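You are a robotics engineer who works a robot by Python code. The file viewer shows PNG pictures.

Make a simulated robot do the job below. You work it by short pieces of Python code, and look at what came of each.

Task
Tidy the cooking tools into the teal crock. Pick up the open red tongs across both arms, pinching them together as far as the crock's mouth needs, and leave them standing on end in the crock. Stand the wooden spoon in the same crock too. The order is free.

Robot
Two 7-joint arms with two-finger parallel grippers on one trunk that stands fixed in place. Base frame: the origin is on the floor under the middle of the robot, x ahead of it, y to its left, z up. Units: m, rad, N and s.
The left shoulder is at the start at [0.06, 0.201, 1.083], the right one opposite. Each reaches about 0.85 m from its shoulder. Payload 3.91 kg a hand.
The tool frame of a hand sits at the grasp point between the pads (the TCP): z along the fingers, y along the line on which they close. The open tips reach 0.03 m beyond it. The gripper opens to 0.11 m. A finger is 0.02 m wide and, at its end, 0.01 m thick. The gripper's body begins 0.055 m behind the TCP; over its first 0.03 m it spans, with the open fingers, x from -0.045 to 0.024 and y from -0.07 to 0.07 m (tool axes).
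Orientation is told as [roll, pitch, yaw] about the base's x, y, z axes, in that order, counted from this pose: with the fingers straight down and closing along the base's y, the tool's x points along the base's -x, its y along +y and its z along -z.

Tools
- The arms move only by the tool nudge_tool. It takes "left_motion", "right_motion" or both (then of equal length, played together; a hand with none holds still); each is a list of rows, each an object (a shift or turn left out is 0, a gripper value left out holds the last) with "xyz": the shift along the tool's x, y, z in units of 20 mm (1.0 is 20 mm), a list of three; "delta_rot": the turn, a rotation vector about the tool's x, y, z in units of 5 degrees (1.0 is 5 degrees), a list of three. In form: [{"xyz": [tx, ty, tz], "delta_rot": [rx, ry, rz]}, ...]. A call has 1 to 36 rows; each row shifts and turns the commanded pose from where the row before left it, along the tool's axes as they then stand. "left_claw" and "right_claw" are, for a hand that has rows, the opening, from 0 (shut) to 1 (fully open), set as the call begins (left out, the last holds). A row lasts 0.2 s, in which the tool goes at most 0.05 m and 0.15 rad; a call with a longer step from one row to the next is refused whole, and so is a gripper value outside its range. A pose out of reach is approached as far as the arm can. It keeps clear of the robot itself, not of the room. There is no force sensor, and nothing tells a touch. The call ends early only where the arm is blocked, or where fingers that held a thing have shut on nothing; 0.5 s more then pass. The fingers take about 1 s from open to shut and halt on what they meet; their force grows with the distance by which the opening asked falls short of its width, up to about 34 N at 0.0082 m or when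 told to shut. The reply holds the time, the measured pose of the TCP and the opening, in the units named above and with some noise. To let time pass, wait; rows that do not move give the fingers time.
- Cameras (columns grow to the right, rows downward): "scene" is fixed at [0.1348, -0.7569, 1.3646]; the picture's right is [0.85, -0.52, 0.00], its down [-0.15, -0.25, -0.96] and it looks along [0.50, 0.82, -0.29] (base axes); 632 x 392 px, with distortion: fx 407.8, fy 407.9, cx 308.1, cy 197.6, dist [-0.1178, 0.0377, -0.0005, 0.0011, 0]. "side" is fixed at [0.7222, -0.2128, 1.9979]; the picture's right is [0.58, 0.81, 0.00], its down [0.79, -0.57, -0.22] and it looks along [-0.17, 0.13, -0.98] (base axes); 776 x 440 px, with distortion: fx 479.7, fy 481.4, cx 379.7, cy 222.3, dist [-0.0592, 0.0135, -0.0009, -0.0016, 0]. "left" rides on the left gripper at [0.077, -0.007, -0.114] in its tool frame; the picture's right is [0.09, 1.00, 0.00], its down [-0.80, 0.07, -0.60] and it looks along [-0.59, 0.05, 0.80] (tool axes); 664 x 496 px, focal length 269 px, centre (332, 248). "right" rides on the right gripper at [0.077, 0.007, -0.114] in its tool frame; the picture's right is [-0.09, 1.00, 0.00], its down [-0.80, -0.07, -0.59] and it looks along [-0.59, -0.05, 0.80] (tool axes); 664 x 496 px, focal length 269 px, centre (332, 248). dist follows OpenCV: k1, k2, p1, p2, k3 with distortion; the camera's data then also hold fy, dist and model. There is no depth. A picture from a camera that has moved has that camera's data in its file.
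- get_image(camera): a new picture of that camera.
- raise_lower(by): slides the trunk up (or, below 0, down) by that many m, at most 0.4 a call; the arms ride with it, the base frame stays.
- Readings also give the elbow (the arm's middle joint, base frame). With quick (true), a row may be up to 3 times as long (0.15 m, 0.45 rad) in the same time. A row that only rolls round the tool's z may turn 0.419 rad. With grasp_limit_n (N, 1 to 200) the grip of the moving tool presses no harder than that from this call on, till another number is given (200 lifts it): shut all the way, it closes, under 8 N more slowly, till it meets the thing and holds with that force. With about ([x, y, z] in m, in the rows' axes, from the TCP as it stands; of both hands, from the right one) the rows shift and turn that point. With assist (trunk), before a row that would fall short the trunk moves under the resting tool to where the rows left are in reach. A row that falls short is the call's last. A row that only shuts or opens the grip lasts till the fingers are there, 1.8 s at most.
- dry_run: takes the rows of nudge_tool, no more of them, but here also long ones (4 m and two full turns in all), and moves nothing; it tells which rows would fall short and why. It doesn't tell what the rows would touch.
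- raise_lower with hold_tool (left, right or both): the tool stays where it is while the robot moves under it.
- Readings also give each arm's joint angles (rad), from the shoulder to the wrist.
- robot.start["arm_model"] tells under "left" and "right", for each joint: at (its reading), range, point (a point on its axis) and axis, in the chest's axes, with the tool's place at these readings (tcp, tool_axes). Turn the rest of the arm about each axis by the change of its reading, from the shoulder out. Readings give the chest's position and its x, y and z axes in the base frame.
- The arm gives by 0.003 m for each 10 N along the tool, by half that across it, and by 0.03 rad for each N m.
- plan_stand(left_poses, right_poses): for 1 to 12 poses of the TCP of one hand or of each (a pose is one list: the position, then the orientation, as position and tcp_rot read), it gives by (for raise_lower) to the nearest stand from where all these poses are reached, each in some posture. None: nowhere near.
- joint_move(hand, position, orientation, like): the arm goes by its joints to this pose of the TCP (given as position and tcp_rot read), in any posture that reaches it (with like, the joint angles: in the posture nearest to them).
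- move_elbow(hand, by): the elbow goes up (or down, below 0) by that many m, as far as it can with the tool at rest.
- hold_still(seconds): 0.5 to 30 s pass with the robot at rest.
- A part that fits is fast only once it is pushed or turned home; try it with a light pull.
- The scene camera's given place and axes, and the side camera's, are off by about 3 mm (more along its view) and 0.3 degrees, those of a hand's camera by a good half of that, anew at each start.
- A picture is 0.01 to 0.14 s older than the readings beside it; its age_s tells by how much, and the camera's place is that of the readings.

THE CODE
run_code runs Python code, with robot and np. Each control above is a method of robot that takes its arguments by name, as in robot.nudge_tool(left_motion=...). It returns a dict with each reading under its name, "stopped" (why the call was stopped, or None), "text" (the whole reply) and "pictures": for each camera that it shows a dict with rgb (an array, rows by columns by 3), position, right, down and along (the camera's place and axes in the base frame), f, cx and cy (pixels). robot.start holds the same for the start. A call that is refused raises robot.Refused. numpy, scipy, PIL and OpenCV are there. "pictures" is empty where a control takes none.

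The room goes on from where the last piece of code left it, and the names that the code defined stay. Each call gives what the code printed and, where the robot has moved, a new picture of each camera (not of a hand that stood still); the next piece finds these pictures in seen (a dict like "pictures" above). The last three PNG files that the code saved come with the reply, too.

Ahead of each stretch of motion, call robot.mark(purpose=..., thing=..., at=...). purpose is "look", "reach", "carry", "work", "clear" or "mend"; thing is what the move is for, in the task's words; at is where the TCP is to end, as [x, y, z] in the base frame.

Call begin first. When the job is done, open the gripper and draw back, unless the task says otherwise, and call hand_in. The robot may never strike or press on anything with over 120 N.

Request:
begin()

```text
The code runs in /workdir/runs/start0.
clock: 0.0
left_position: [0.3673, 0.0854, 1.2561]
left_tcp_rot: [0.001, -0.001, -0.001]
left_width: 0.1098
left_joint angles: [-0.66, 0.225, 0.002, 1.388, -0.279, 1.742, 0.642]
left_elbow: [0.1183, 0.2717, 1.4065]
right_position: [0.3721, -0.2443, 1.2847]
right_tcp_rot: [0.0, 0.002, -0.001]
right_width: 0.1103
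right_joint angles: [-0.122, 0.063, 0.204, 1.316, -0.36, 1.862, 0.239]
right_elbow: [0.0837, -0.3152, 1.4022]
trunk travel left (down, up): [-0.527, 0.063]
chest position: [0.0013, -0.0011, 1.0829]
chest axes: [[1.0, -0.0002, -0.0012], [0.0002, 1.0, 0.0003], [0.0012, -0.0003, 1.0]]
at 0 s; pictures: scene, right, left, side
```

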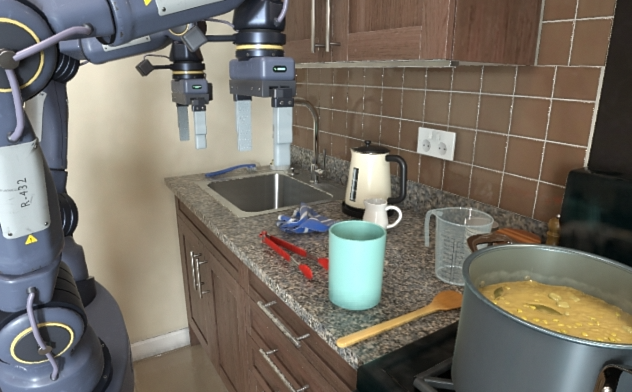

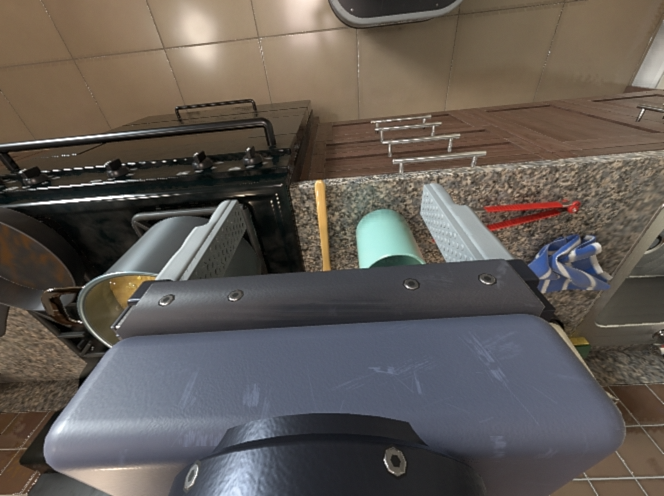

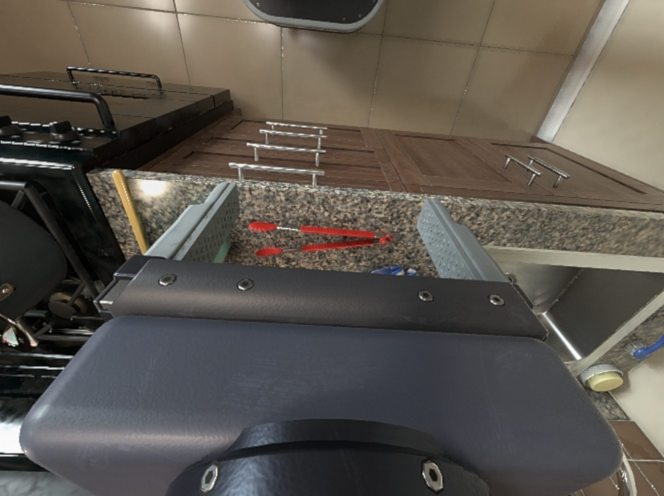

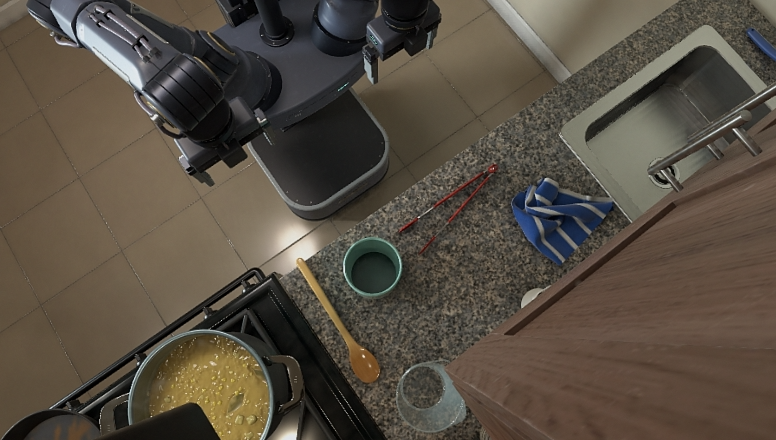

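```python
import cv2, json
from PIL import Image
S=robot.start
print(S.keys())
for k,v in S.items():
    if k not in('pictures','text'): print(k,v)
for c,p in S['pictures'].items():
    print(c,{k:(v if k!='rgb' else v.shape) for k,v in p.items()})
def crop(p,box,s,name):
    im=Image.fromarray(p['rgb']).crop(box)
    im=im.resize((im.width*s,im.height*s),Image.BICUBIC); im.save(name)
P=S['pictures']
crop(P['side'],(280,140,540,400),4,'a.png')
crop(P['scene'],(230,190,490,370),5,'b.png')
crop(P['left'],(220,180,440,290),5,'c.png')
```

```text
dict_keys(['stopped', 'text', 'clock', 'left_position', 'left_tcp_rot', 'left_width', 'left_joint angles', 'left_elbow', 'right_position', 'right_tcp_rot', 'right_width', 'right_joint angles', 'right_elbow', 'trunk travel left (down, up)', 'chest position', 'chest axes', 'pictures', 'arm_model'])
stopped None
clock 0.0
left_position [0.3673, 0.0854, 1.2561]
left_tcp_rot [0.001, -0.001, -0.001]
left_width 0.1098
left_joint angles [-0.66, 0.225, 0.002, 1.388, -0.279, 1.742, 0.642]
left_elbow [0.1183, 0.2717, 1.4065]
right_position [0.3721, -0.2443, 1.2847]
right_tcp_rot [0.0, 0.002, -0.001]
right_width 0.1103
right_joint angles [-0.122, 0.063, 0.204, 1.316, -0.36, 1.862, 0.239]
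right_elbow [0.0837, -0.3152, 1.4022]
trunk travel left (down, up) [-0.527, 0.063]
chest position [0.0013, -0.0011, 1.0829]
chest axes [[1.0, -0.0002, -0.0012], [0.0002, 1.0, 0.0003], [0.0012, -0.0003, 1.0]]
arm_model {'left': {'at': [-0.65921, 0.22602, 0.00192, 1.38771, -0.27873, 1.74149, 0.64211], 'range': [[-2.25147, 2.25147], [-1.46608, 2.05949], [-2.56563, 2.56563], [0.03491, 2.6529], [-2.86234, 2.86234], [-2.00713, 2.00713], [-3.00197, 3.00197]], 'point': [[0.0588, 0.1465, -0.1509], [0.0587, 0.2018, 0.0002], [0.0765, 0.2226, 0.0978], [0.1181, 0.2713, 0.3256], [0.1968, 0.2123, 0.3427], [0.3641, 0.0869, 0.3791], [0.3642, 0.0869, 0.3091]], 'axis': [[-0.0012, 0.3432, 0.9393], [0.6129, 0.7424, -0.2705], [-0.1759, -0.2056, -0.9627], [0.6144, 0.7412, -0.2705], [-0.7883, 0.5909, -0.1713], [0.5998, 0.8002, 0.0005], [-0.0015, 0.0005, 1.0]], 'slides': [False, False, False, False, False, False, False], 'tcp': [0.3644, 0.0868, 0.1741], 'tool_axes': [[-1.0, 0.001, -0.0015], [0.001, 1.0, -0.0005], [0.0015, -0.0005, -1.0]]}, 'right': {'at': [-0.1227, 0.06248, 0.20351, 1.31563, -0.35884, 1.86279, 0.23946], 'range': [[-2.25147, 2.25147], [-1.46608, 2.05949], [-2.56563, 2.56563], [0.03491, 2.6529], [-2.86234, 2.86234], [-2.00713, 2.00713], [-3.00197, 3.00197]], 'point': [[0.0588, -0.1459, -0.1508], [0.0587, -0.201, 0.0004], [0.0648, -0.235, 0.0957], [0.0792, -0.3142, 0.3182], [0.172, -0.2915, 0.3471], [0.3694, -0.2434, 0.4084], [0.3695, -0.2434, 0.3384]], 'axis': [[0.0012, 0.3426, -0.9395], [-0.1228, 0.9324, 0.3399], [0.0607, -0.3348, 0.9404], [-0.3205, 0.8857, 0.336], [0.9301, 0.2268, 0.2891], [-0.2369, 0.9715, -0.0003], [0.0013, 0.0, -1.0]], 'slides': [False, False, False, False, False, False, False], 'tcp': [0.3696, -0.2434, 0.2034], 'tool_axes': [[-1.0, 0.0004, -0.0013], [0.0004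, 1.0, 0.0], [0.0013, 0.0, -1.0]]}}
scene {'position': array([ 0.1348, -0.7569,  1.3646]), 'right': array([ 0.8515, -0.5244,  0.    ]), 'down': array([-0.1514, -0.2458, -0.9574]), 'along': array([ 0.5021,  0.8152, -0.2887]), 'f': 407.8, 'cx': 308.1, 'cy': 197.6, 'fy': 407.9, 'dist': array([-0.1178,  0.0377, -0.0005,  0.0011,  0.    ]), 'model': 'radial', 'age_s': 0.087, 'rgb': (392, 632, 3)}
right {'position': array([ 0.2957, -0.2389,  1.3995]), 'right': array([8.740e-02, 9.962e-01, 2.000e-04]), 'down': array([ 0.8017, -0.0704,  0.5935]), 'along': array([ 0.5913, -0.0517, -0.8048]), 'f': 268.9, 'cx': 332.0, 'cy': 248.0, 'age_s': 0.032, 'rgb': (496, 664, 3)}
left {'position': array([0.2906, 0.0786, 1.3703]), 'right': array([-8.730e-02,  9.962e-01,  4.000e-04]), 'down': array([0.8013, 0.07  , 0.5942]), 'along': array([ 0.5919,  0.0521, -0.8043]), 'f': 268.9, 'cx': 332.0, 'cy': 248.0, 'age_s': 0.049, 'rgb': (496, 664, 3)}
side {'position': array([ 0.7222, -0.2128,  1.9979]), 'right': array([0.5818, 0.8133, 0.    ]), 'down': array([ 0.7942, -0.5682, -0.2152]), 'along': array([-0.175 ,  0.1252, -0.9766]), 'f': 479.7, 'cx': 379.7, 'cy': 222.3, 'fy': 481.4, 'dist': array([-0.0592,  0.0135, -0.0009, -0.0016,  0.    ]), 'model': 'radial', 'age_s': 0.073, 'rgb': (440, 776, 3)}
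at 0 s; pictures: a.png, b.png, c.png
```

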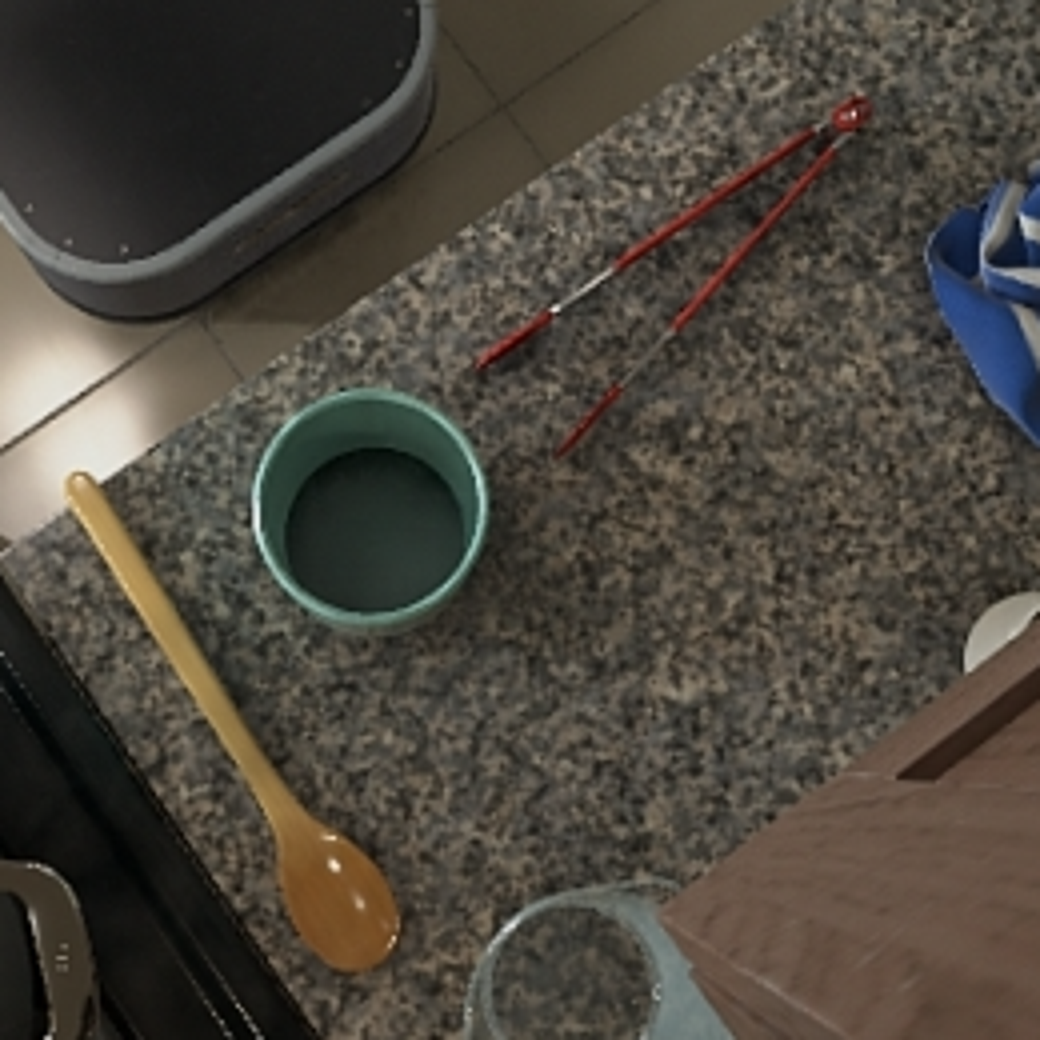

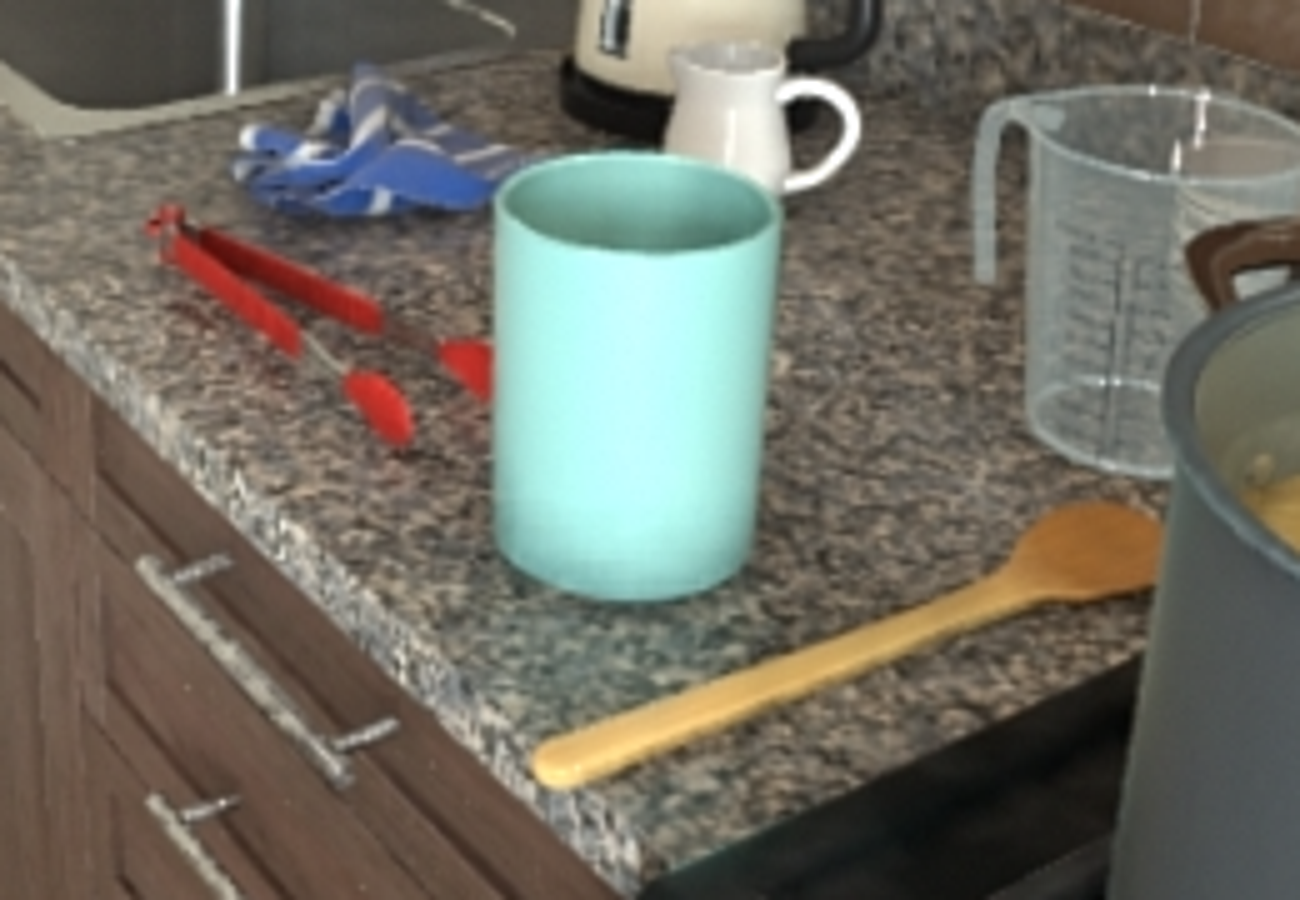

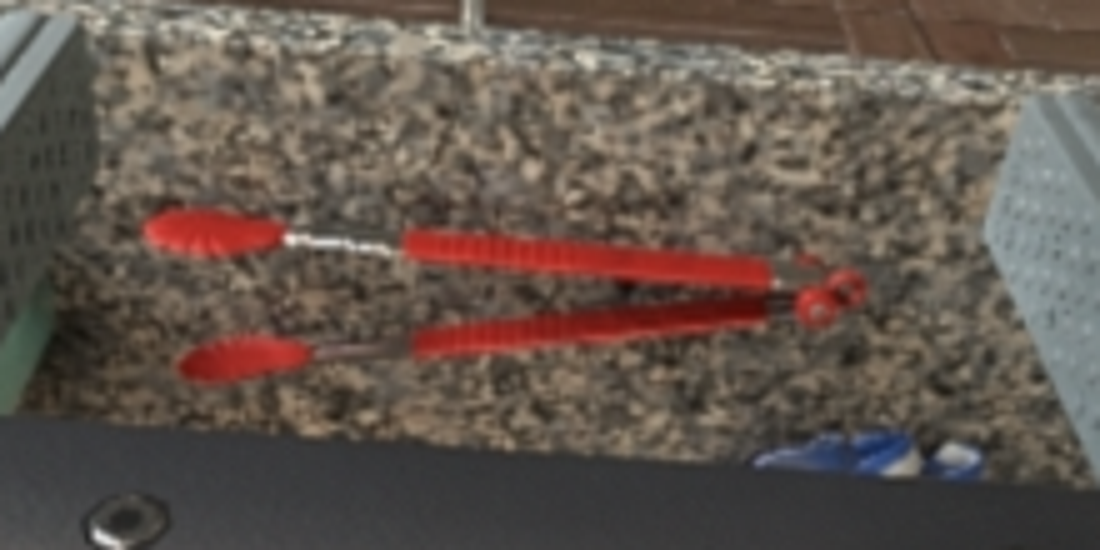

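```python
from scipy.spatial.transform import Rotation as Rot
from scipy.optimize import least_squares
np.set_printoptions(precision=4,suppress=True,linewidth=150)
def KD(p):
    K=np.array([[p['f'],0,p['cx']],[0,p.get('fy',p['f']),p['cy']],[0,0,1.]])
    D=np.array(p.get('dist',np.zeros(5)),float); return K,D
def CR(p): return np.array([p['right'],p['down'],p['along']],float)
def ray(p,uv):
    K,D=KD(p)
    n=cv2.undistortPointsIter(np.array([[uv]],float),K,D,None,None,(3,100,1e-9))[0,0]
    d=CR(p).T@np.array([n[0],n[1],1]); return np.array(p['position'],float),d/np.linalg.norm(d)
def proj(p,X):
    K,D=KD(p); X=np.atleast_2d(np.array(X,float))
    Xc=(X-p['position'])@CR(p).T
    return cv2.projectPoints(Xc,np.zeros(3),np.zeros(3),K,D)[0][:,0]
def onz(p,uv,z):
    o,d=ray(p,uv); return o+d*(z-o[2])/d[2]
def tri(obs):
    A=np.zeros((3,3));b=np.zeros(3)
    for p,uv in obs:
        o,d=ray(p,uv);M=np.eye(3)-np.outer(d,d);A+=M;b+=M@o
    X=np.linalg.solve(A,b)
    return X,[np.round(proj(p,X)[0]-uv,1) for p,uv in obs]
def un(box,s,uv): return (box[0]+(uv[0]+.5)/s-.5, box[1]+(uv[1]+.5)/s-.5)
a=lambda *uv:(P['side'],un((280,140),4,uv))
b=lambda *uv:(P['scene'],un((230,190),5,uv))
c=lambda *uv:(P['left'],un((220,180),5,uv))
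print('near tip',tri([a(478,367),b(408,440),c(145,230)]))
print('far tip',tri([a(559,456),c(178,367)]))
print('near head start',tri([a(551,315),b(349,378),c(284,237)]))
print('far head start',tri([a(620,386),b(442,350),c(312,352)]))
print('near grip end',tri([a(614,269),b(298,342),c(405,245)]))
print('far grip end',tri([a(676,328),b(381,317),c(413,344)]))
print('hinge top',tri([a(849,115),b(170,212),c(817,312)]))
print('spoon handle end',tri([a(76,475),b(535,767),(P['right'],(319.5,181))]))
print('spoon neck',tri([a(293,822),b(1005,590)]))
crop(P['right'],(280,160,440,290),6,'a.png')
crop(P['right'],(460,170,620,260),6,'b.png')
crop(P['scene'],(0,0,632,392),2,'c.png')
```

```text
near tip (array([ 0.5745, -0.0551,  0.9281]), [array([-0.8,  1.2]), array([-0.2, -1. ]), array([ 1.1, -0.8])])
far tip (array([ 0.6405, -0.0473,  0.9322]), [array([-0.9,  0.2]), array([0.9, 0.5])])
near head start (array([ 0.5737, -0.0025,  0.9339]), [array([-0.5,  0.2]), array([-0.5,  0.4]), array([0.3, 1.1])])
far head start (array([0.6302, 0.0056, 0.931 ]), [array([-0.2,  0.5]), array([-0.9,  0.4]), array([-0.1,  0.9])])
near grip end (array([0.5727, 0.0435, 0.9342]), [array([-0.4, -0.1]), array([-0.2,  0.4]), array([0.2, 0.9])])
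far grip end (array([0.6215, 0.049 , 0.9339]), [array([-1.1,  0.8]), array([-0.9,  0.4]), array([0.9, 1.5])])
hinge top (array([0.5812, 0.2047, 0.9468]), [array([-0.8,  0.5]), array([-0.2,  0.2]), array([0.8, 0.9])])
spoon handle end (array([ 0.4899, -0.2758,  0.9209]), [array([-1.3,  0.7]), array([ 0.4, -0.1]), array([ 1.8, -0.4])])
spoon neck (array([ 0.718 , -0.2819,  0.9182]), [array([ 0., -0.]), array([ 0., -0.])])
at 0 s; pictures: a.png, b.png, c.png
```

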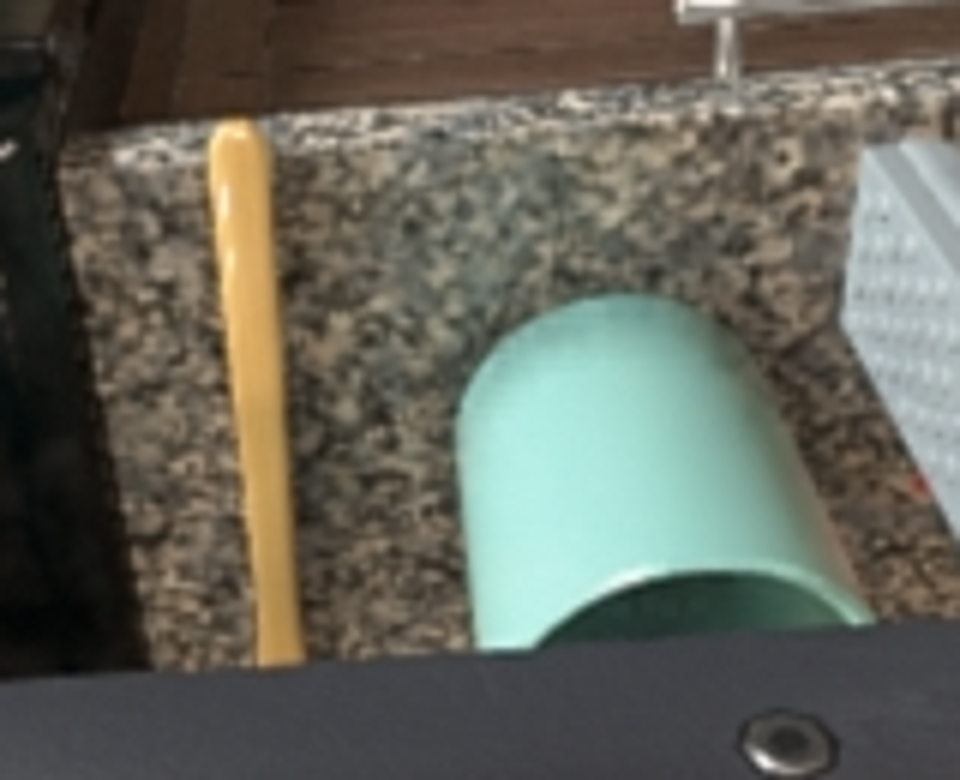

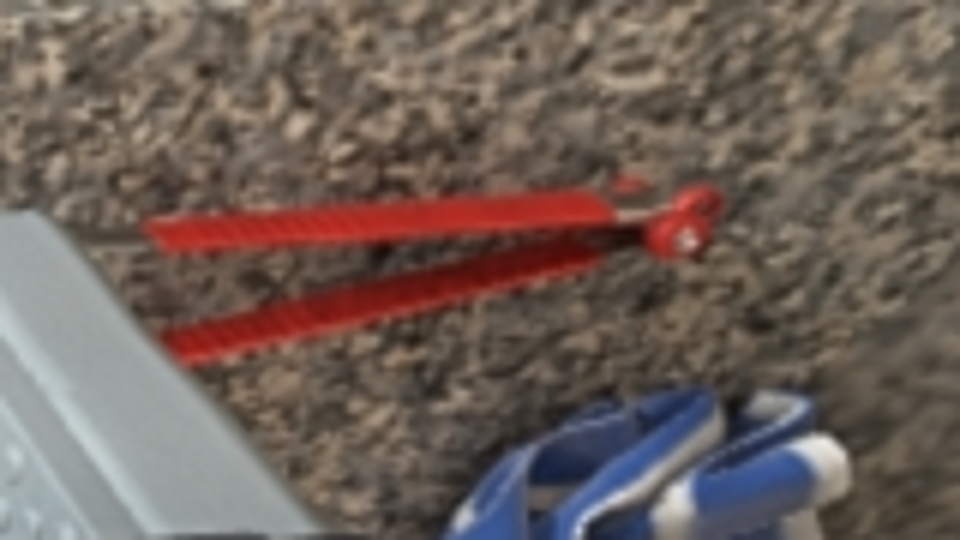

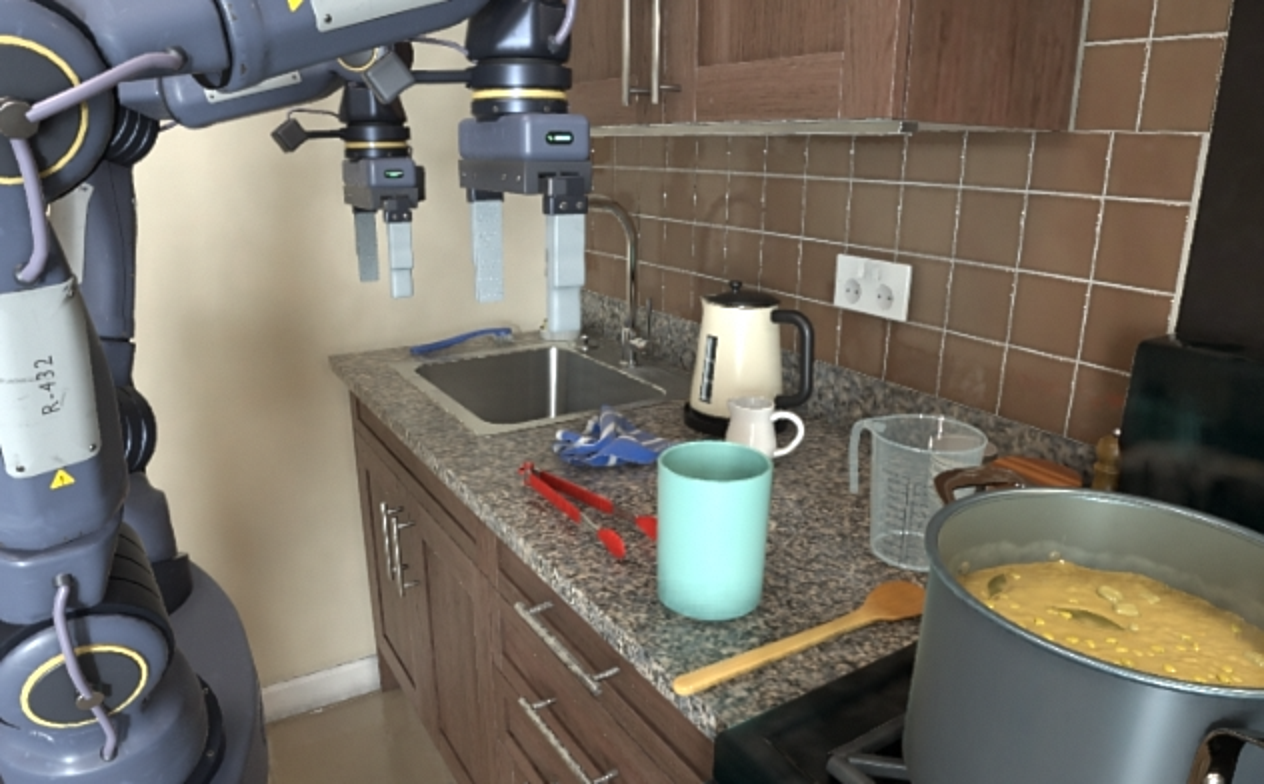

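```python
d=lambda *uv:(P['right'],un((280,160),6,uv))
e=lambda *uv:(P['scene'],un((0,0),2,uv))
rim=[a(253,505),a(490,505),a(370,388),a(372,626),a(288,422),a(455,425),a(456,591),a(287,591),b(494,203),b(783,210),b(638,151),b(640,256),d(700,559),d(600,580),d(820,580)]
def res(x):
    return [np.linalg.norm(onz(p,uv,x[2])[:2]-x[:2])-x[3] for p,uv in rim]
r=least_squares(res,[.6,-.15,1.07,.055]);print('rim',r.x,r.fun)
RIM=r.x
base=[b(630,603),b(540,583),b(720,581),d(620,294),d(520,328),d(700,315)]
def res(x):
    return [np.linalg.norm(onz(p,uv,x[0])[:2]-RIM[:2])-x[1] for p,uv in base]
r=least_squares(res,[.91,.055]);print('base',r.x,r.fun)
for rr in (.054,.056,.058):
    r=least_squares(lambda x:res([x[0],rr]),[.91]);print(rr,r.x,r.fun)
for uv in [a(286,530),a(465,530),a(375,449)]:
    print('inner floor',onz(*uv,.925), np.linalg.norm(onz(*uv,.925)[:2]-RIM[:2]))
for uv in [a(262,505),a(480,505),a(370,398),a(372,613)]:
    print('inner rim', np.linalg.norm(onz(*uv,RIM[2])[:2]-RIM[:2]))
print('cab corner',tri([a(662,910),e(893,120)]))
print('sink corner',tri([(P['side'],(559,132)),b(45,137)]))
print('counter corner',tri([a(0,553),b(645,865),d(62,160)]))
for n,uv in dict(h0=a(76,475),hl=a(68,497),hr=a(98,483),ml=a(170,660),mr=a(195,645),n1=a(240,770),n2=a(262,757),bl=a(290,915),br=a(375,865),tip=a(378,965)).items():
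    print(n,onz(*uv,.923))
crop(P['side'],(80,250,480,440),3,'a.png')
```

```text
rim [ 0.6179 -0.1567  1.0668  0.0584] [-0.0017  0.0005  0.0004 -0.0009 -0.0004 -0.0001  0.0002 -0.0016 -0.0024  0.0014  0.0005 -0.0008  0.0016  0.0046 -0.0014]
base [0.9152 0.055 ] [ 0.0005 -0.0007 -0.0007  0.0009  0.0032 -0.0031]
0.054 [0.9143] [ 0.     -0.0009 -0.0006  0.0014  0.0037 -0.0025]
0.056 [0.9161] [ 0.0009 -0.0005 -0.0008  0.0004  0.0026 -0.0037]
0.058 [0.918] [ 0.0018 -0.0002 -0.001  -0.0006  0.0016 -0.005 ]
inner floor [ 0.5854 -0.1936  0.925 ] 0.049155665154981425
inner floor [ 0.6437 -0.1121  0.925 ] 0.05161458798582194
inner floor [ 0.5771 -0.1266  0.925 ] 0.05069634688588865
inner rim 0.05230382160685691
inner rim 0.05398645045181238
inner rim 0.05379290190789516
inner rim 0.05122563825843825
cab corner (array([ 0.8096, -0.1797,  1.3987]), [array([-1. ,  4.5]), array([-2.8,  0.1])])
sink corner (array([0.5966, 0.4107, 0.9246]), [array([-0.1, -2.3]), array([1.6, 0.5])])
counter corner (array([ 0.4978, -0.3337,  0.9147]), [array([-1.2, -0.8]), array([2.5, 0.1]), array([ 1.9, -0.5])])
h0 [ 0.4907 -0.2725  0.923 ]
hl [ 0.4985 -0.283   0.923 ]
hr [ 0.5017 -0.2648  0.923 ]
ml [ 0.6068 -0.2871  0.923 ]
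mr [ 0.6081 -0.2712  0.923 ]
n1 [ 0.6784 -0.2893  0.923 ]
n2 [ 0.6796 -0.2755  0.923 ]
bl [ 0.7572 -0.311   0.923 ]
br [ 0.7625 -0.2584  0.923 ]
tip [ 0.8061 -0.2874  0.923 ]
at 0 s; pictures: a.png
```

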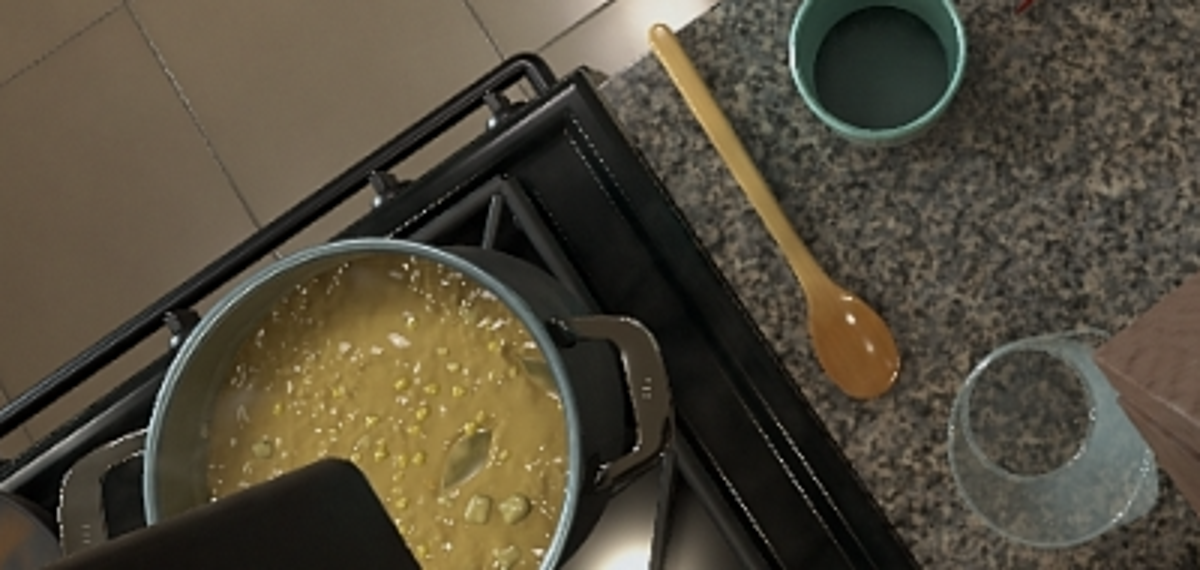

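```python
f_=lambda *uv:(P['side'],un((80,250),3,uv))
pot=[f_(143,480),f_(370,237),f_(583,470),f_(210,320),f_(520,295),e(925,535),e(1040,489),e(1200,515),e(1264,692),e(1100,668),e(980,605)]
r=least_squares(lambda x:[np.linalg.norm(onz(p,uv,x[2])[:2]-x[:2])-x[3] for p,uv in pot],[.6,-.55,1.12,.12]);print('pot',r.x,r.fun)
for uv in [f_(640,320),f_(672,400),f_(665,450)]: print('pot handle',onz(*uv,r.x[2]-.01))
for z in (1.4,1.5,1.6,1.7): print('hood',onz(*f_(350,460),z),onz(*f_(80,570),z),onz(*f_(420,570),z))
jug=[f_(948,440),f_(1060,548),f_(1155,470),f_(1040,335),b(1030,115),b(1150,87),b(1200,183),e(988,440)]
r=least_squares(lambda x:[np.linalg.norm(onz(p,uv,x[2])[:2]-x[:2])-x[3] for p,uv in jug],[.9,-.2,1.07,.06]);print('jug',r.x,r.fun)
crop(P['scene'],(130,0,330,180),6,'a.png')
crop(P['side'],(20,0,460,220),3,'b.png')
# gripper profile in tool frame (right hand), on plane y = tcp y
tcp=np.array(S['right_position'])
for n,uv in dict(camL=(362,72),camT=(385,45),camB=(385,102),camR=(415,78)).items():
    o,dd=ray(*e(*uv));X=o+dd*((tcp[1]+.007-o[1])/dd[1]);print(n,X-tcp)
```

```text
pot [ 0.6488 -0.5486  1.1144  0.1296] [ 0.002   0.0036  0.0007 -0.0003  0.0038 -0.002  -0.0017 -0.0009 -0.0004  0.0014 -0.0062]
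pot handle [ 0.6721 -0.3695  1.1044]
pot handle [ 0.7218 -0.3796  1.1044]
pot handle [ 0.7431 -0.399   1.1044]
hood [ 0.6671 -0.4427  1.4   ] [ 0.641  -0.5543  1.4   ] [ 0.7183 -0.4418  1.4   ]
hood [ 0.6763 -0.4043  1.5   ] [ 0.6546 -0.4972  1.5   ] [ 0.719  -0.4035  1.5   ]
hood [ 0.6855 -0.3658  1.6   ] [ 0.6682 -0.4401  1.6   ] [ 0.7196 -0.3652  1.6   ]
hood [ 0.6947 -0.3274  1.7   ] [ 0.6817 -0.383   1.7   ] [ 0.7203 -0.3269  1.7   ]
jug [ 0.8812 -0.2113  1.0633  0.0647] [-0.0008 -0.004   0.0016  0.0022 -0.0041  0.0018  0.0016  0.0018]
camL [-0.0985  0.007   0.129 ]
camT [-0.0833  0.007   0.1453]
camB [-0.0853  0.007   0.1116]
camR [-0.0653  0.007   0.1263]
at 0 s; pictures: a.png, b.png
```

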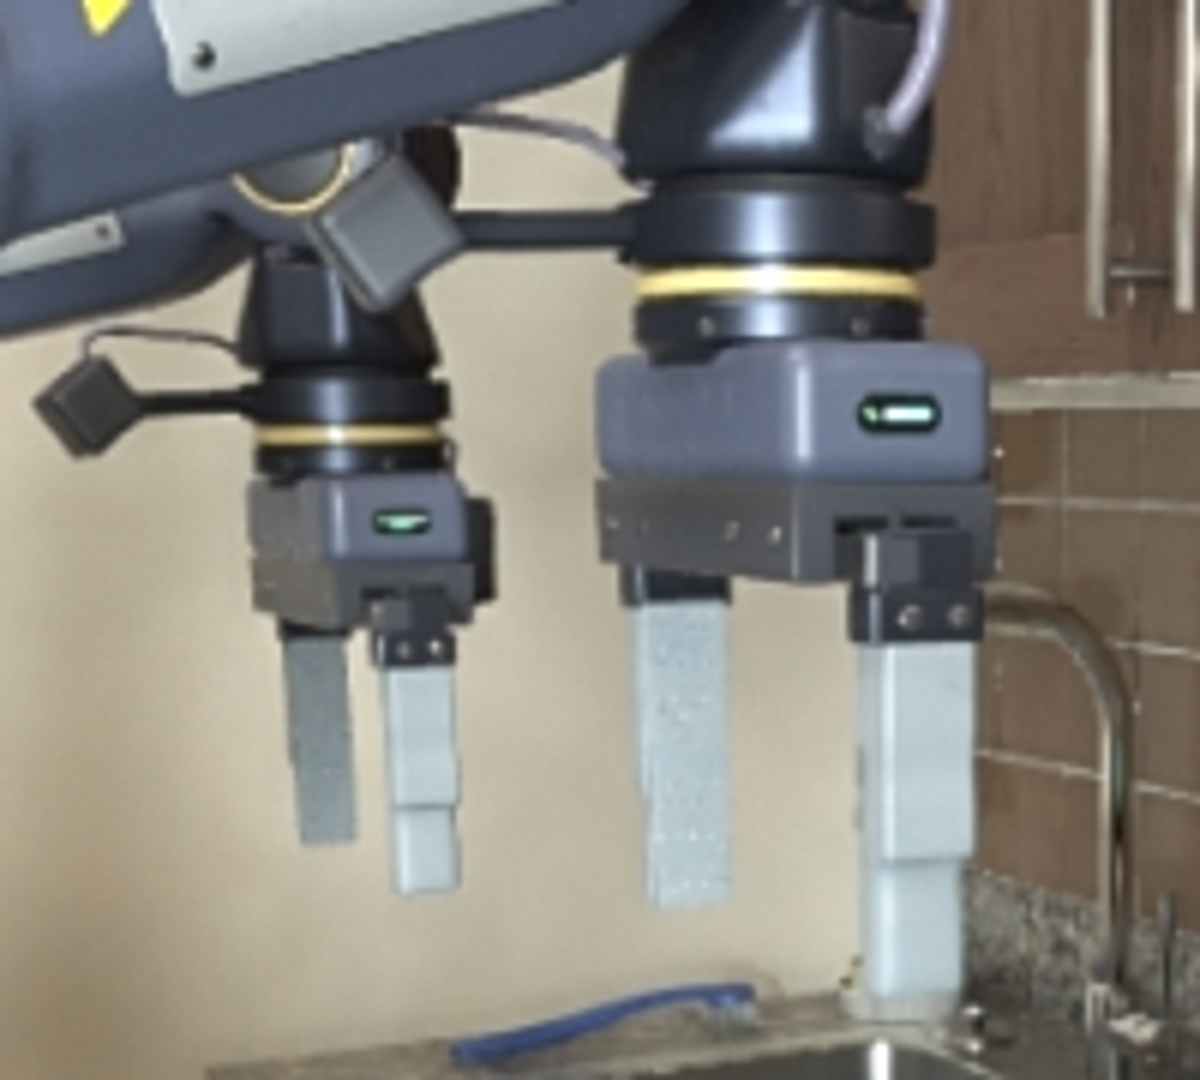

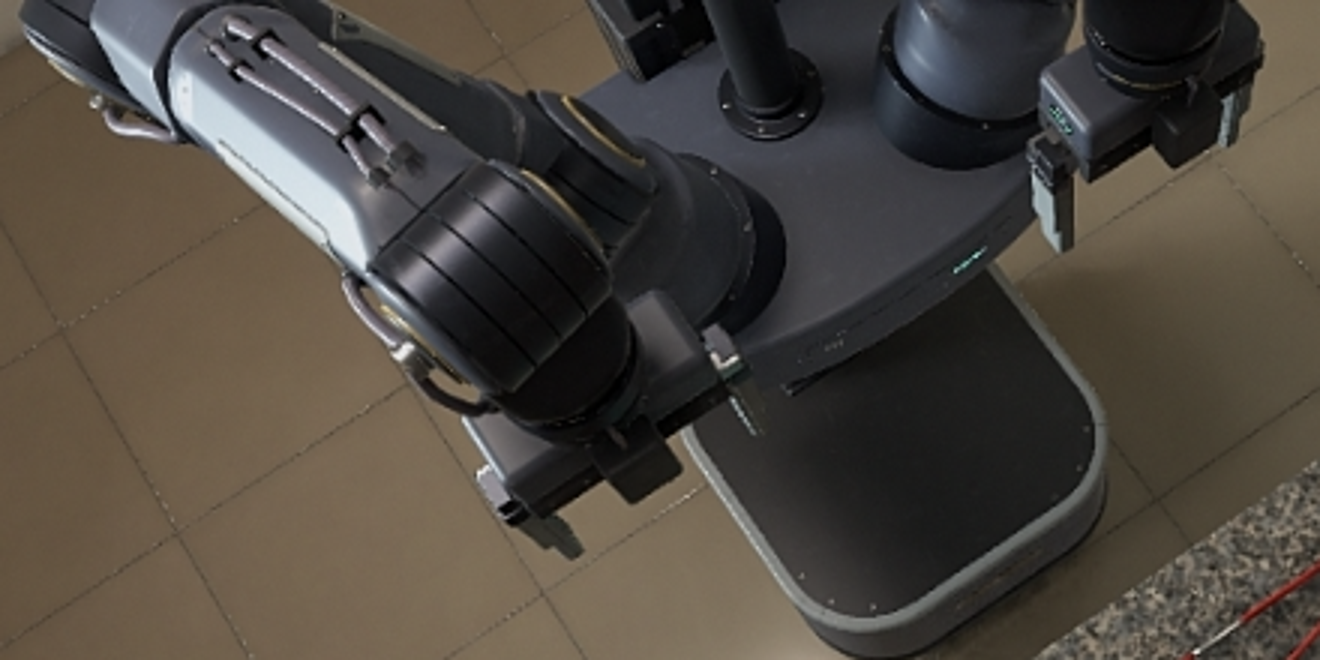

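```python
def ortho(p,z,xr,yr,st=.001):
    xs=np.arange(xr[0],xr[1],st);ys=np.arange(yr[0],yr[1],st)
    X,Y=np.meshgrid(xs,ys,indexing='ij')
    uv=proj(p,np.c_[X.ravel(),Y.ravel(),np.full(X.size,z)]).reshape(X.shape+(2,)).astype(np.float32)
    return cv2.remap(p['rgb'],uv[...,0],uv[...,1],cv2.INTER_CUBIC)
def shift(p,q,z,xr,yr,m=.015,st=.001):
    g=lambda im:(lambda x:cv2.GaussianBlur(x,(0,0),1.2)-cv2.GaussianBlur(x,(0,0),8))(im.astype(np.float32).mean(2))
    A=g(ortho(p,z,xr,yr,st));B=g(ortho(q,z,(xr[0]-m,xr[1]+m),(yr[0]-m,yr[1]+m),st))
    r=cv2.matchTemplate(B,A,cv2.TM_CCOEFF_NORMED);i,j=np.unravel_index(r.argmax(),r.shape)
    di=dj=0
    if 0<i<r.shape[0]-1 and 0<j<r.shape[1]-1:
        di=.5*(r[i-1,j]-r[i+1,j])/(r[i-1,j]-2*r[i,j]+r[i+1,j]);dj=.5*(r[i,j-1]-r[i,j+1])/(r[i,j-1]-2*r[i,j]+r[i,j+1])
    return np.array([(i+di)*st-m,(j+dj)*st-m]),round(float(r.max()),2)
for n1,n2 in [('left','right'),('left','side'),('right','side'),('side','scene'),('left','scene')]:
    for xr,yr in [((.51,.55),(-.2,-.1)),((.51,.56),(-.02,.1)),((.51,.56),(.12,.25))]:
        print(n1,n2,yr,shift(P[n1],P[n2],.915,xr,yr))

R0=np.diag([-1.,1,-1]);Z=np.array([0,0,1.])
def toR(rpy): return Rot.from_euler('xyz',rpy).as_matrix()@R0
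def toRPY(R): return Rot.from_matrix(R@R0).as_euler('xyz')
def rv(ax,deg): ax=np.array(ax,float);return Rot.from_rotvec(ax/np.linalg.norm(ax)*np.radians(deg)).as_matrix()
def slerp(A,B,s): return A@Rot.from_rotvec(Rot.from_matrix(A.T@B).as_rotvec()*s).as_matrix()
def rows_of(cur,poses):
    p,R=cur;out=[]
    for q,Q in poses:
        out.append({'xyz':(R.T@(q-p)/.02).tolist(),'delta_rot':(np.degrees(Rot.from_matrix(R.T@Q).as_rotvec())/5).tolist()});p,R=q,Q
    return out
def sample(fn,v=.035,w=.12,ease=.5,nmin=2):
    ss=np.linspace(0,1,400);ps=[fn(s) for s in ss]
    c=np.r_[0,np.cumsum([max(np.linalg.norm(q[0]-p[0])/v,Rot.from_matrix(p[1].T@q[1]).magnitude()/w)+1e-9 for p,q in zip(ps,ps[1:])])]
    n=max(nmin,int(np.ceil(c[-1]+2)))
    wt=np.ones(n)
    for i,k in enumerate((.35,.7)):
        if i<n: wt[i]=min(wt[i],k);wt[-1-i]=min(wt[-1-i],k)
    return [fn(np.interp(t,c,ss)) for t in np.cumsum(wt)/wt.sum()*c[-1]]
def bez(pts,s):
    pts=[np.array(p,float) for p in pts]
    while len(pts)>1: pts=[p+(q-p)*s for p,q in zip(pts,pts[1:])]
    return pts[0]
def sm(s,a=0,b=1): t=np.clip((s-a)/(b-a),0,1);return t*t*(3-2*t)
CMD={h:(np.array(S[h+'_position']),toR(S[h+'_tcp_rot'])) for h in('left','right')}
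CC=np.array([.618,-.157,0]);ZC=.915;ZR=1.067
# spoon
ts=40
Rg=rv(Z,-2.4)@rv([0,1,0],-ts)@R0
cp=np.array([.58,-.279,.921])
pg=cp-Rg[:,2]*.028;pg[2]=ZC+.002+.03*np.cos(np.radians(ts))+.01*np.sin(np.radians(ts))
ppre=pg-Rg[:,2]*.03+Z*.025
Rv=rv(Z,-110)@rv([0,1,0],90)@rv([0,1,0],-ts)@R0
tipT=Rg.T@(np.array([.806,-.288,.925])-pg)
pab=CC+[-.005,-.015,1.095]-Rv@tipT
print(pg,ppre,pab,Rv,toRPY(Rv),np.degrees(Rot.from_matrix(Rg.T@Rv).magnitude()))
poses=[(ppre,Rg),(pg,Rg),(pg+[-.02,0,.15],Rg),(np.array([.56,-.26,1.28]),slerp(Rg,Rv,.4)),(pab,Rv),(pab-Z*.17,Rv)]
print(robot.dry_run(right_motion=rows_of(CMD['right'],poses))['text'])
```

```text
left right (-0.2, -0.1) (array([-0.0007, -0.0061]), 0.34)
left right (-0.02, 0.1) (array([-0.0006, -0.0057]), 0.95)
left right (0.12, 0.25) (array([-0.0008, -0.0064]), 0.97)
left side (-0.2, -0.1) (array([-0.0008,  0.0009]), 0.17)
left side (-0.02, 0.1) (array([-0.0002,  0.0023]), 0.97)
left side (0.12, 0.25) (array([0.0002, 0.0032]), 0.98)
right side (-0.2, -0.1) (array([-0.0005,  0.0066]), 0.54)
right side (-0.02, 0.1) (array([0.0004, 0.0081]), 0.96)
right side (0.12, 0.25) (array([0.001 , 0.0096]), 0.96)
side scene (-0.2, -0.1) (array([ 0.0023, -0.0005]), 0.48)
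side scene (-0.02, 0.1) (array([0.0039, 0.0029]), 0.82)
side scene (0.12, 0.25) (array([0.0055, 0.0068]), 0.7)
left scene (-0.2, -0.1) (array([ 0.0011, -0.0006]), 0.37)
left scene (-0.02, 0.1) (array([0.0036, 0.0053]), 0.82)
left scene (0.12, 0.25) (array([0.0056, 0.0098]), 0.72)
[ 0.562  -0.2782  0.9464] [ 0.5428 -0.2774  0.9944] [ 0.6052 -0.192   1.3392] [[ 0.2198  0.9397  0.262 ]
 [ 0.604  -0.342   0.7198]
 [ 0.766   0.     -0.6428]] [ 0.      0.8727 -1.9199] 130.63100136431888
every row is in reach
at 0 s; pictures: scene, side
```

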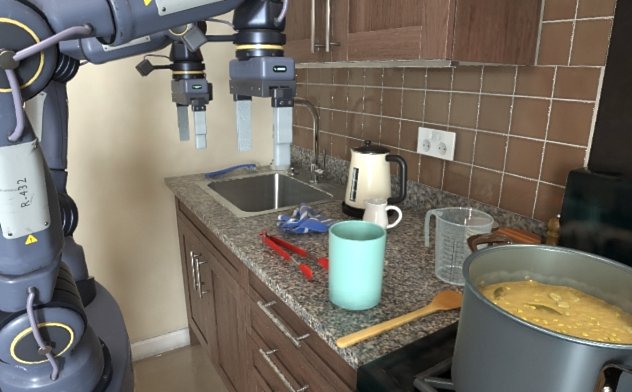

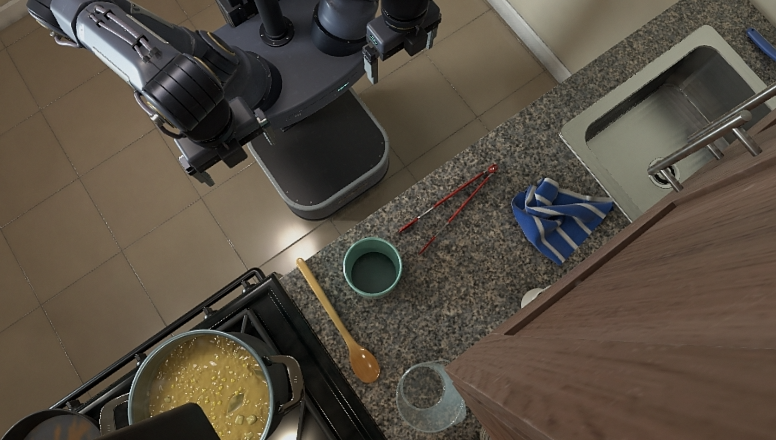

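```python
LOG=[]
def go(hand,poses,claw=None,**kw):
    args={hand+'_motion':rows_of(CMD[hand],poses)}
    if claw is not None: args[hand+'_claw']=claw
    r=robot.nudge_tool(**args,**kw);CMD[hand]=poses[-1];LOG.append(r);report(r,hand);return r
def report(r,hand):
    p=np.array(r[hand+'_position']);R=toR(r[hand+'_tcp_rot'])
    print(hand,'stopped',r['stopped'],'pos',p,'err',p-CMD[hand][0],'rot err',Rot.from_matrix(R@CMD[hand][1].T).as_rotvec(),'w',r[hand+'_width'])
    print(' q',r[hand+'_joint angles'],'elbow',r[hand+'_elbow'],'chest',r['chest position'],'t',r['clock'])
ts=35
Rg=rv(Z,-2.4)@rv([0,1,0],-ts)@R0
pg=np.array([.58,-.279,.921])-Rg[:,2]*.028;pg[2]=ZC+.002+.03*np.cos(np.radians(ts))+.01*np.sin(np.radians(ts))
ppre=pg+[-.02,0,.045]
p0,Ra=CMD['right']
poses=sample(lambda s:(bez([p0,ppre+[-.05,0,.11],ppre],s),slerp(Ra,Rg,sm(s,-.3,1)/1 if False else s)))
print(len(poses),robot.dry_run(right_motion=rows_of(CMD['right'],poses))['text'])
robot.mark(purpose='reach',thing='wooden spoon',at=pg.tolist())
r1=go('right',poses,claw=.42)
print(r1['pictures'].keys())
```

```text
12 every row is in reach
right stopped None pos [ 0.5454 -0.2782  0.9922] err [ 0.0014  0.0001 -0.0001] rot err [0.0011 0.0058 0.0025] w 0.0463
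 q [-0.033, 0.424, -0.176, 1.888, -0.798, 0.244, 0.55] elbow [0.1984, -0.301, 1.3732] chest [0.0017, -0.0011, 1.0829] t 3.5
dict_keys([])
at 4 s; pictures: scene, right, side
```

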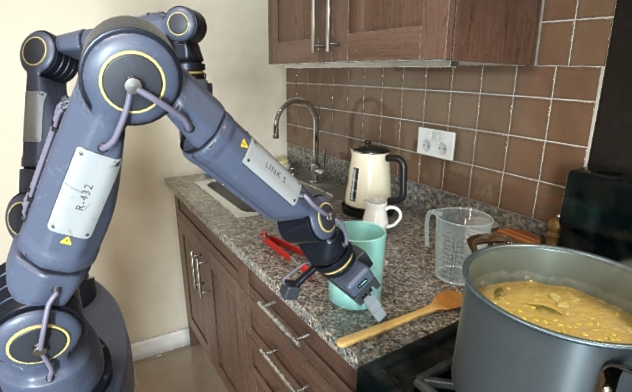

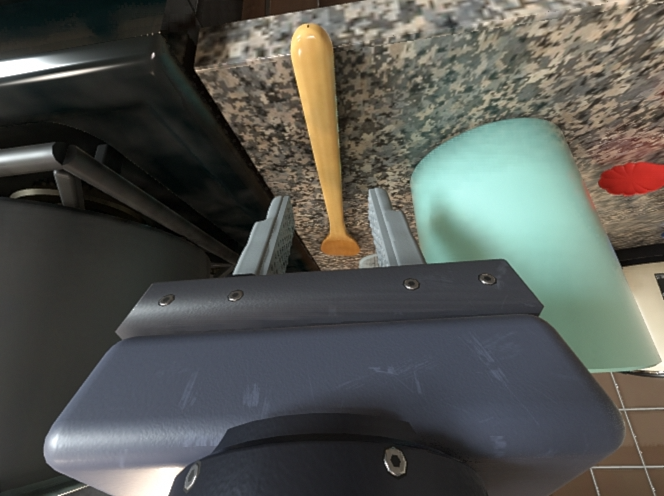

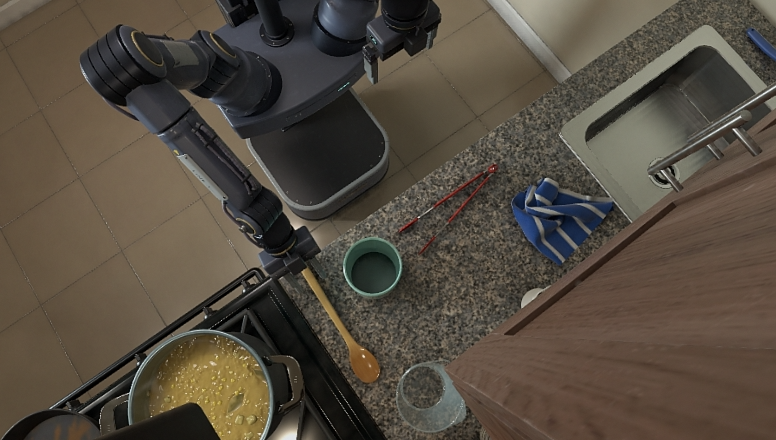

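```python
Q1=dict(seen)
views=[('left',P['left']),('right',P['right']),('side',P['side']),('scene',P['scene']),('right',Q1['right'])]
def matches(i,j,boxes,z=.914,thr=.75):
    out=[]
    for xr,yr in boxes:
        X=np.array([np.mean(xr),np.mean(yr),z])
        sh,sc=shift(views[i][1],views[j][1],z,xr,yr)
        if sc>thr and np.abs(sh).max()<.014:
            out.append((i,proj(views[i][1],X)[0],j,proj(views[j][1],X+np.r_[sh,0])[0]))
    return out
boxes=[((x,x+.04),(y,y+.05)) for x in np.arange(.505,.8,.04) for y in np.arange(-.26,.38,.05)]
M=[]
for i in range(5):
    for j in range(i+1,5):
        m=matches(i,j,boxes);print(i,j,len(m));M+=m
names=['left','right','side','scene']
def adj(n,p,x):
    k=names.index(n);dx=x[1+6*k:7+6*k];C=CR(p)
    u,_,vt=np.linalg.svd(C);C=u@vt
    q=dict(p);q['position']=np.array(p['position'])+C.T@dx[:3]
    C2=Rot.from_rotvec(dx[3:]).as_matrix()@C;q['right'],q['down'],q['along']=C2;return q
sig=np.r_[[.0017]*3,[.003]*3,[.0017]*3,[.003]*3,[.003,.003,.005],[.005]*3,[.003,.003,.005],[.005]*3]
KN=[]
def bres(x):
    V=[adj(n,p,x) for n,p in views];out=[]
    for i,u,j,v in M: out+=list((onz(V[i],u,x[0])-onz(V[j],v,x[0]))[:2]/.001)
    for i,u,X in KN: out+=list((proj(V[i],X)[0]-u)/.7)
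    return np.r_[out,x[1:]/sig]
rb=least_squares(bres,np.r_[.914,np.zeros(24)],loss='soft_l1',x_scale=.003);XB=rb.x
print(XB[0],XB[1:].reshape(4,6),np.sqrt(np.linalg.inv(rb.jac.T@rb.jac)[0,0]),np.median(np.abs(rb.fun)))
def overlay(p,box,s,pts,name,lines=()):
    im=np.array(Image.fromarray(p['rgb']).crop(box).resize(((box[2]-box[0])*s,(box[3]-box[1])*s),Image.BICUBIC))
    T=lambda X:((proj(p,X)-box[:2]+.5)*s-.5)
    if len(pts):
        for uv in T(pts): cv2.circle(im,tuple(int(round(t)) for t in uv),3,(255,0,255),-1)
    for L in lines: cv2.polylines(im,[np.round(T(L)).astype(np.int32)],False,(255,255,0),1)
    Image.fromarray(im).save(name)
def meas(r,h): return np.array(r[h+'_position']),toR(r[h+'_tcp_rot'])
def tips(r,h):
    p,R=meas(r,h);w=r[h+'_width']/2
    return np.array([p+R@np.array([sx*.01,sy*(w+k),.03]) for sy in(-1,1) for sx in(1,-1) for k in(0,.01)])
overlay(adj('right',Q1['right'],XB),(250,160,410,280),7,tips(r1,'right'),'a.png')
overlay(adj('scene',Q1['scene'],XB),(320,270,440,360),9,tips(r1,'right'),'b.png')
crop(Q1['right'],(240,10,400,190),6,'c.png')
```

```text
0 1 19
0 2 15
0 3 8
0 4 0
1 2 23
1 3 11
1 4 7
2 3 17
2 4 2
3 4 6
0.9169914244545908 [[-0.0011  0.0008 -0.0029  0.0007  0.0015  0.0014]
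 [ 0.0006  0.0023 -0.0038 -0.001  -0.0018 -0.0007]
 [-0.0003 -0.0003  0.0001  0.0024  0.0025  0.0035]
 [ 0.0008  0.0002  0.0036  0.0017  0.0025  0.0086]] 0.0016309422846706866 0.18900095175401754
at 4 s; pictures: a.png, b.png, c.png
```

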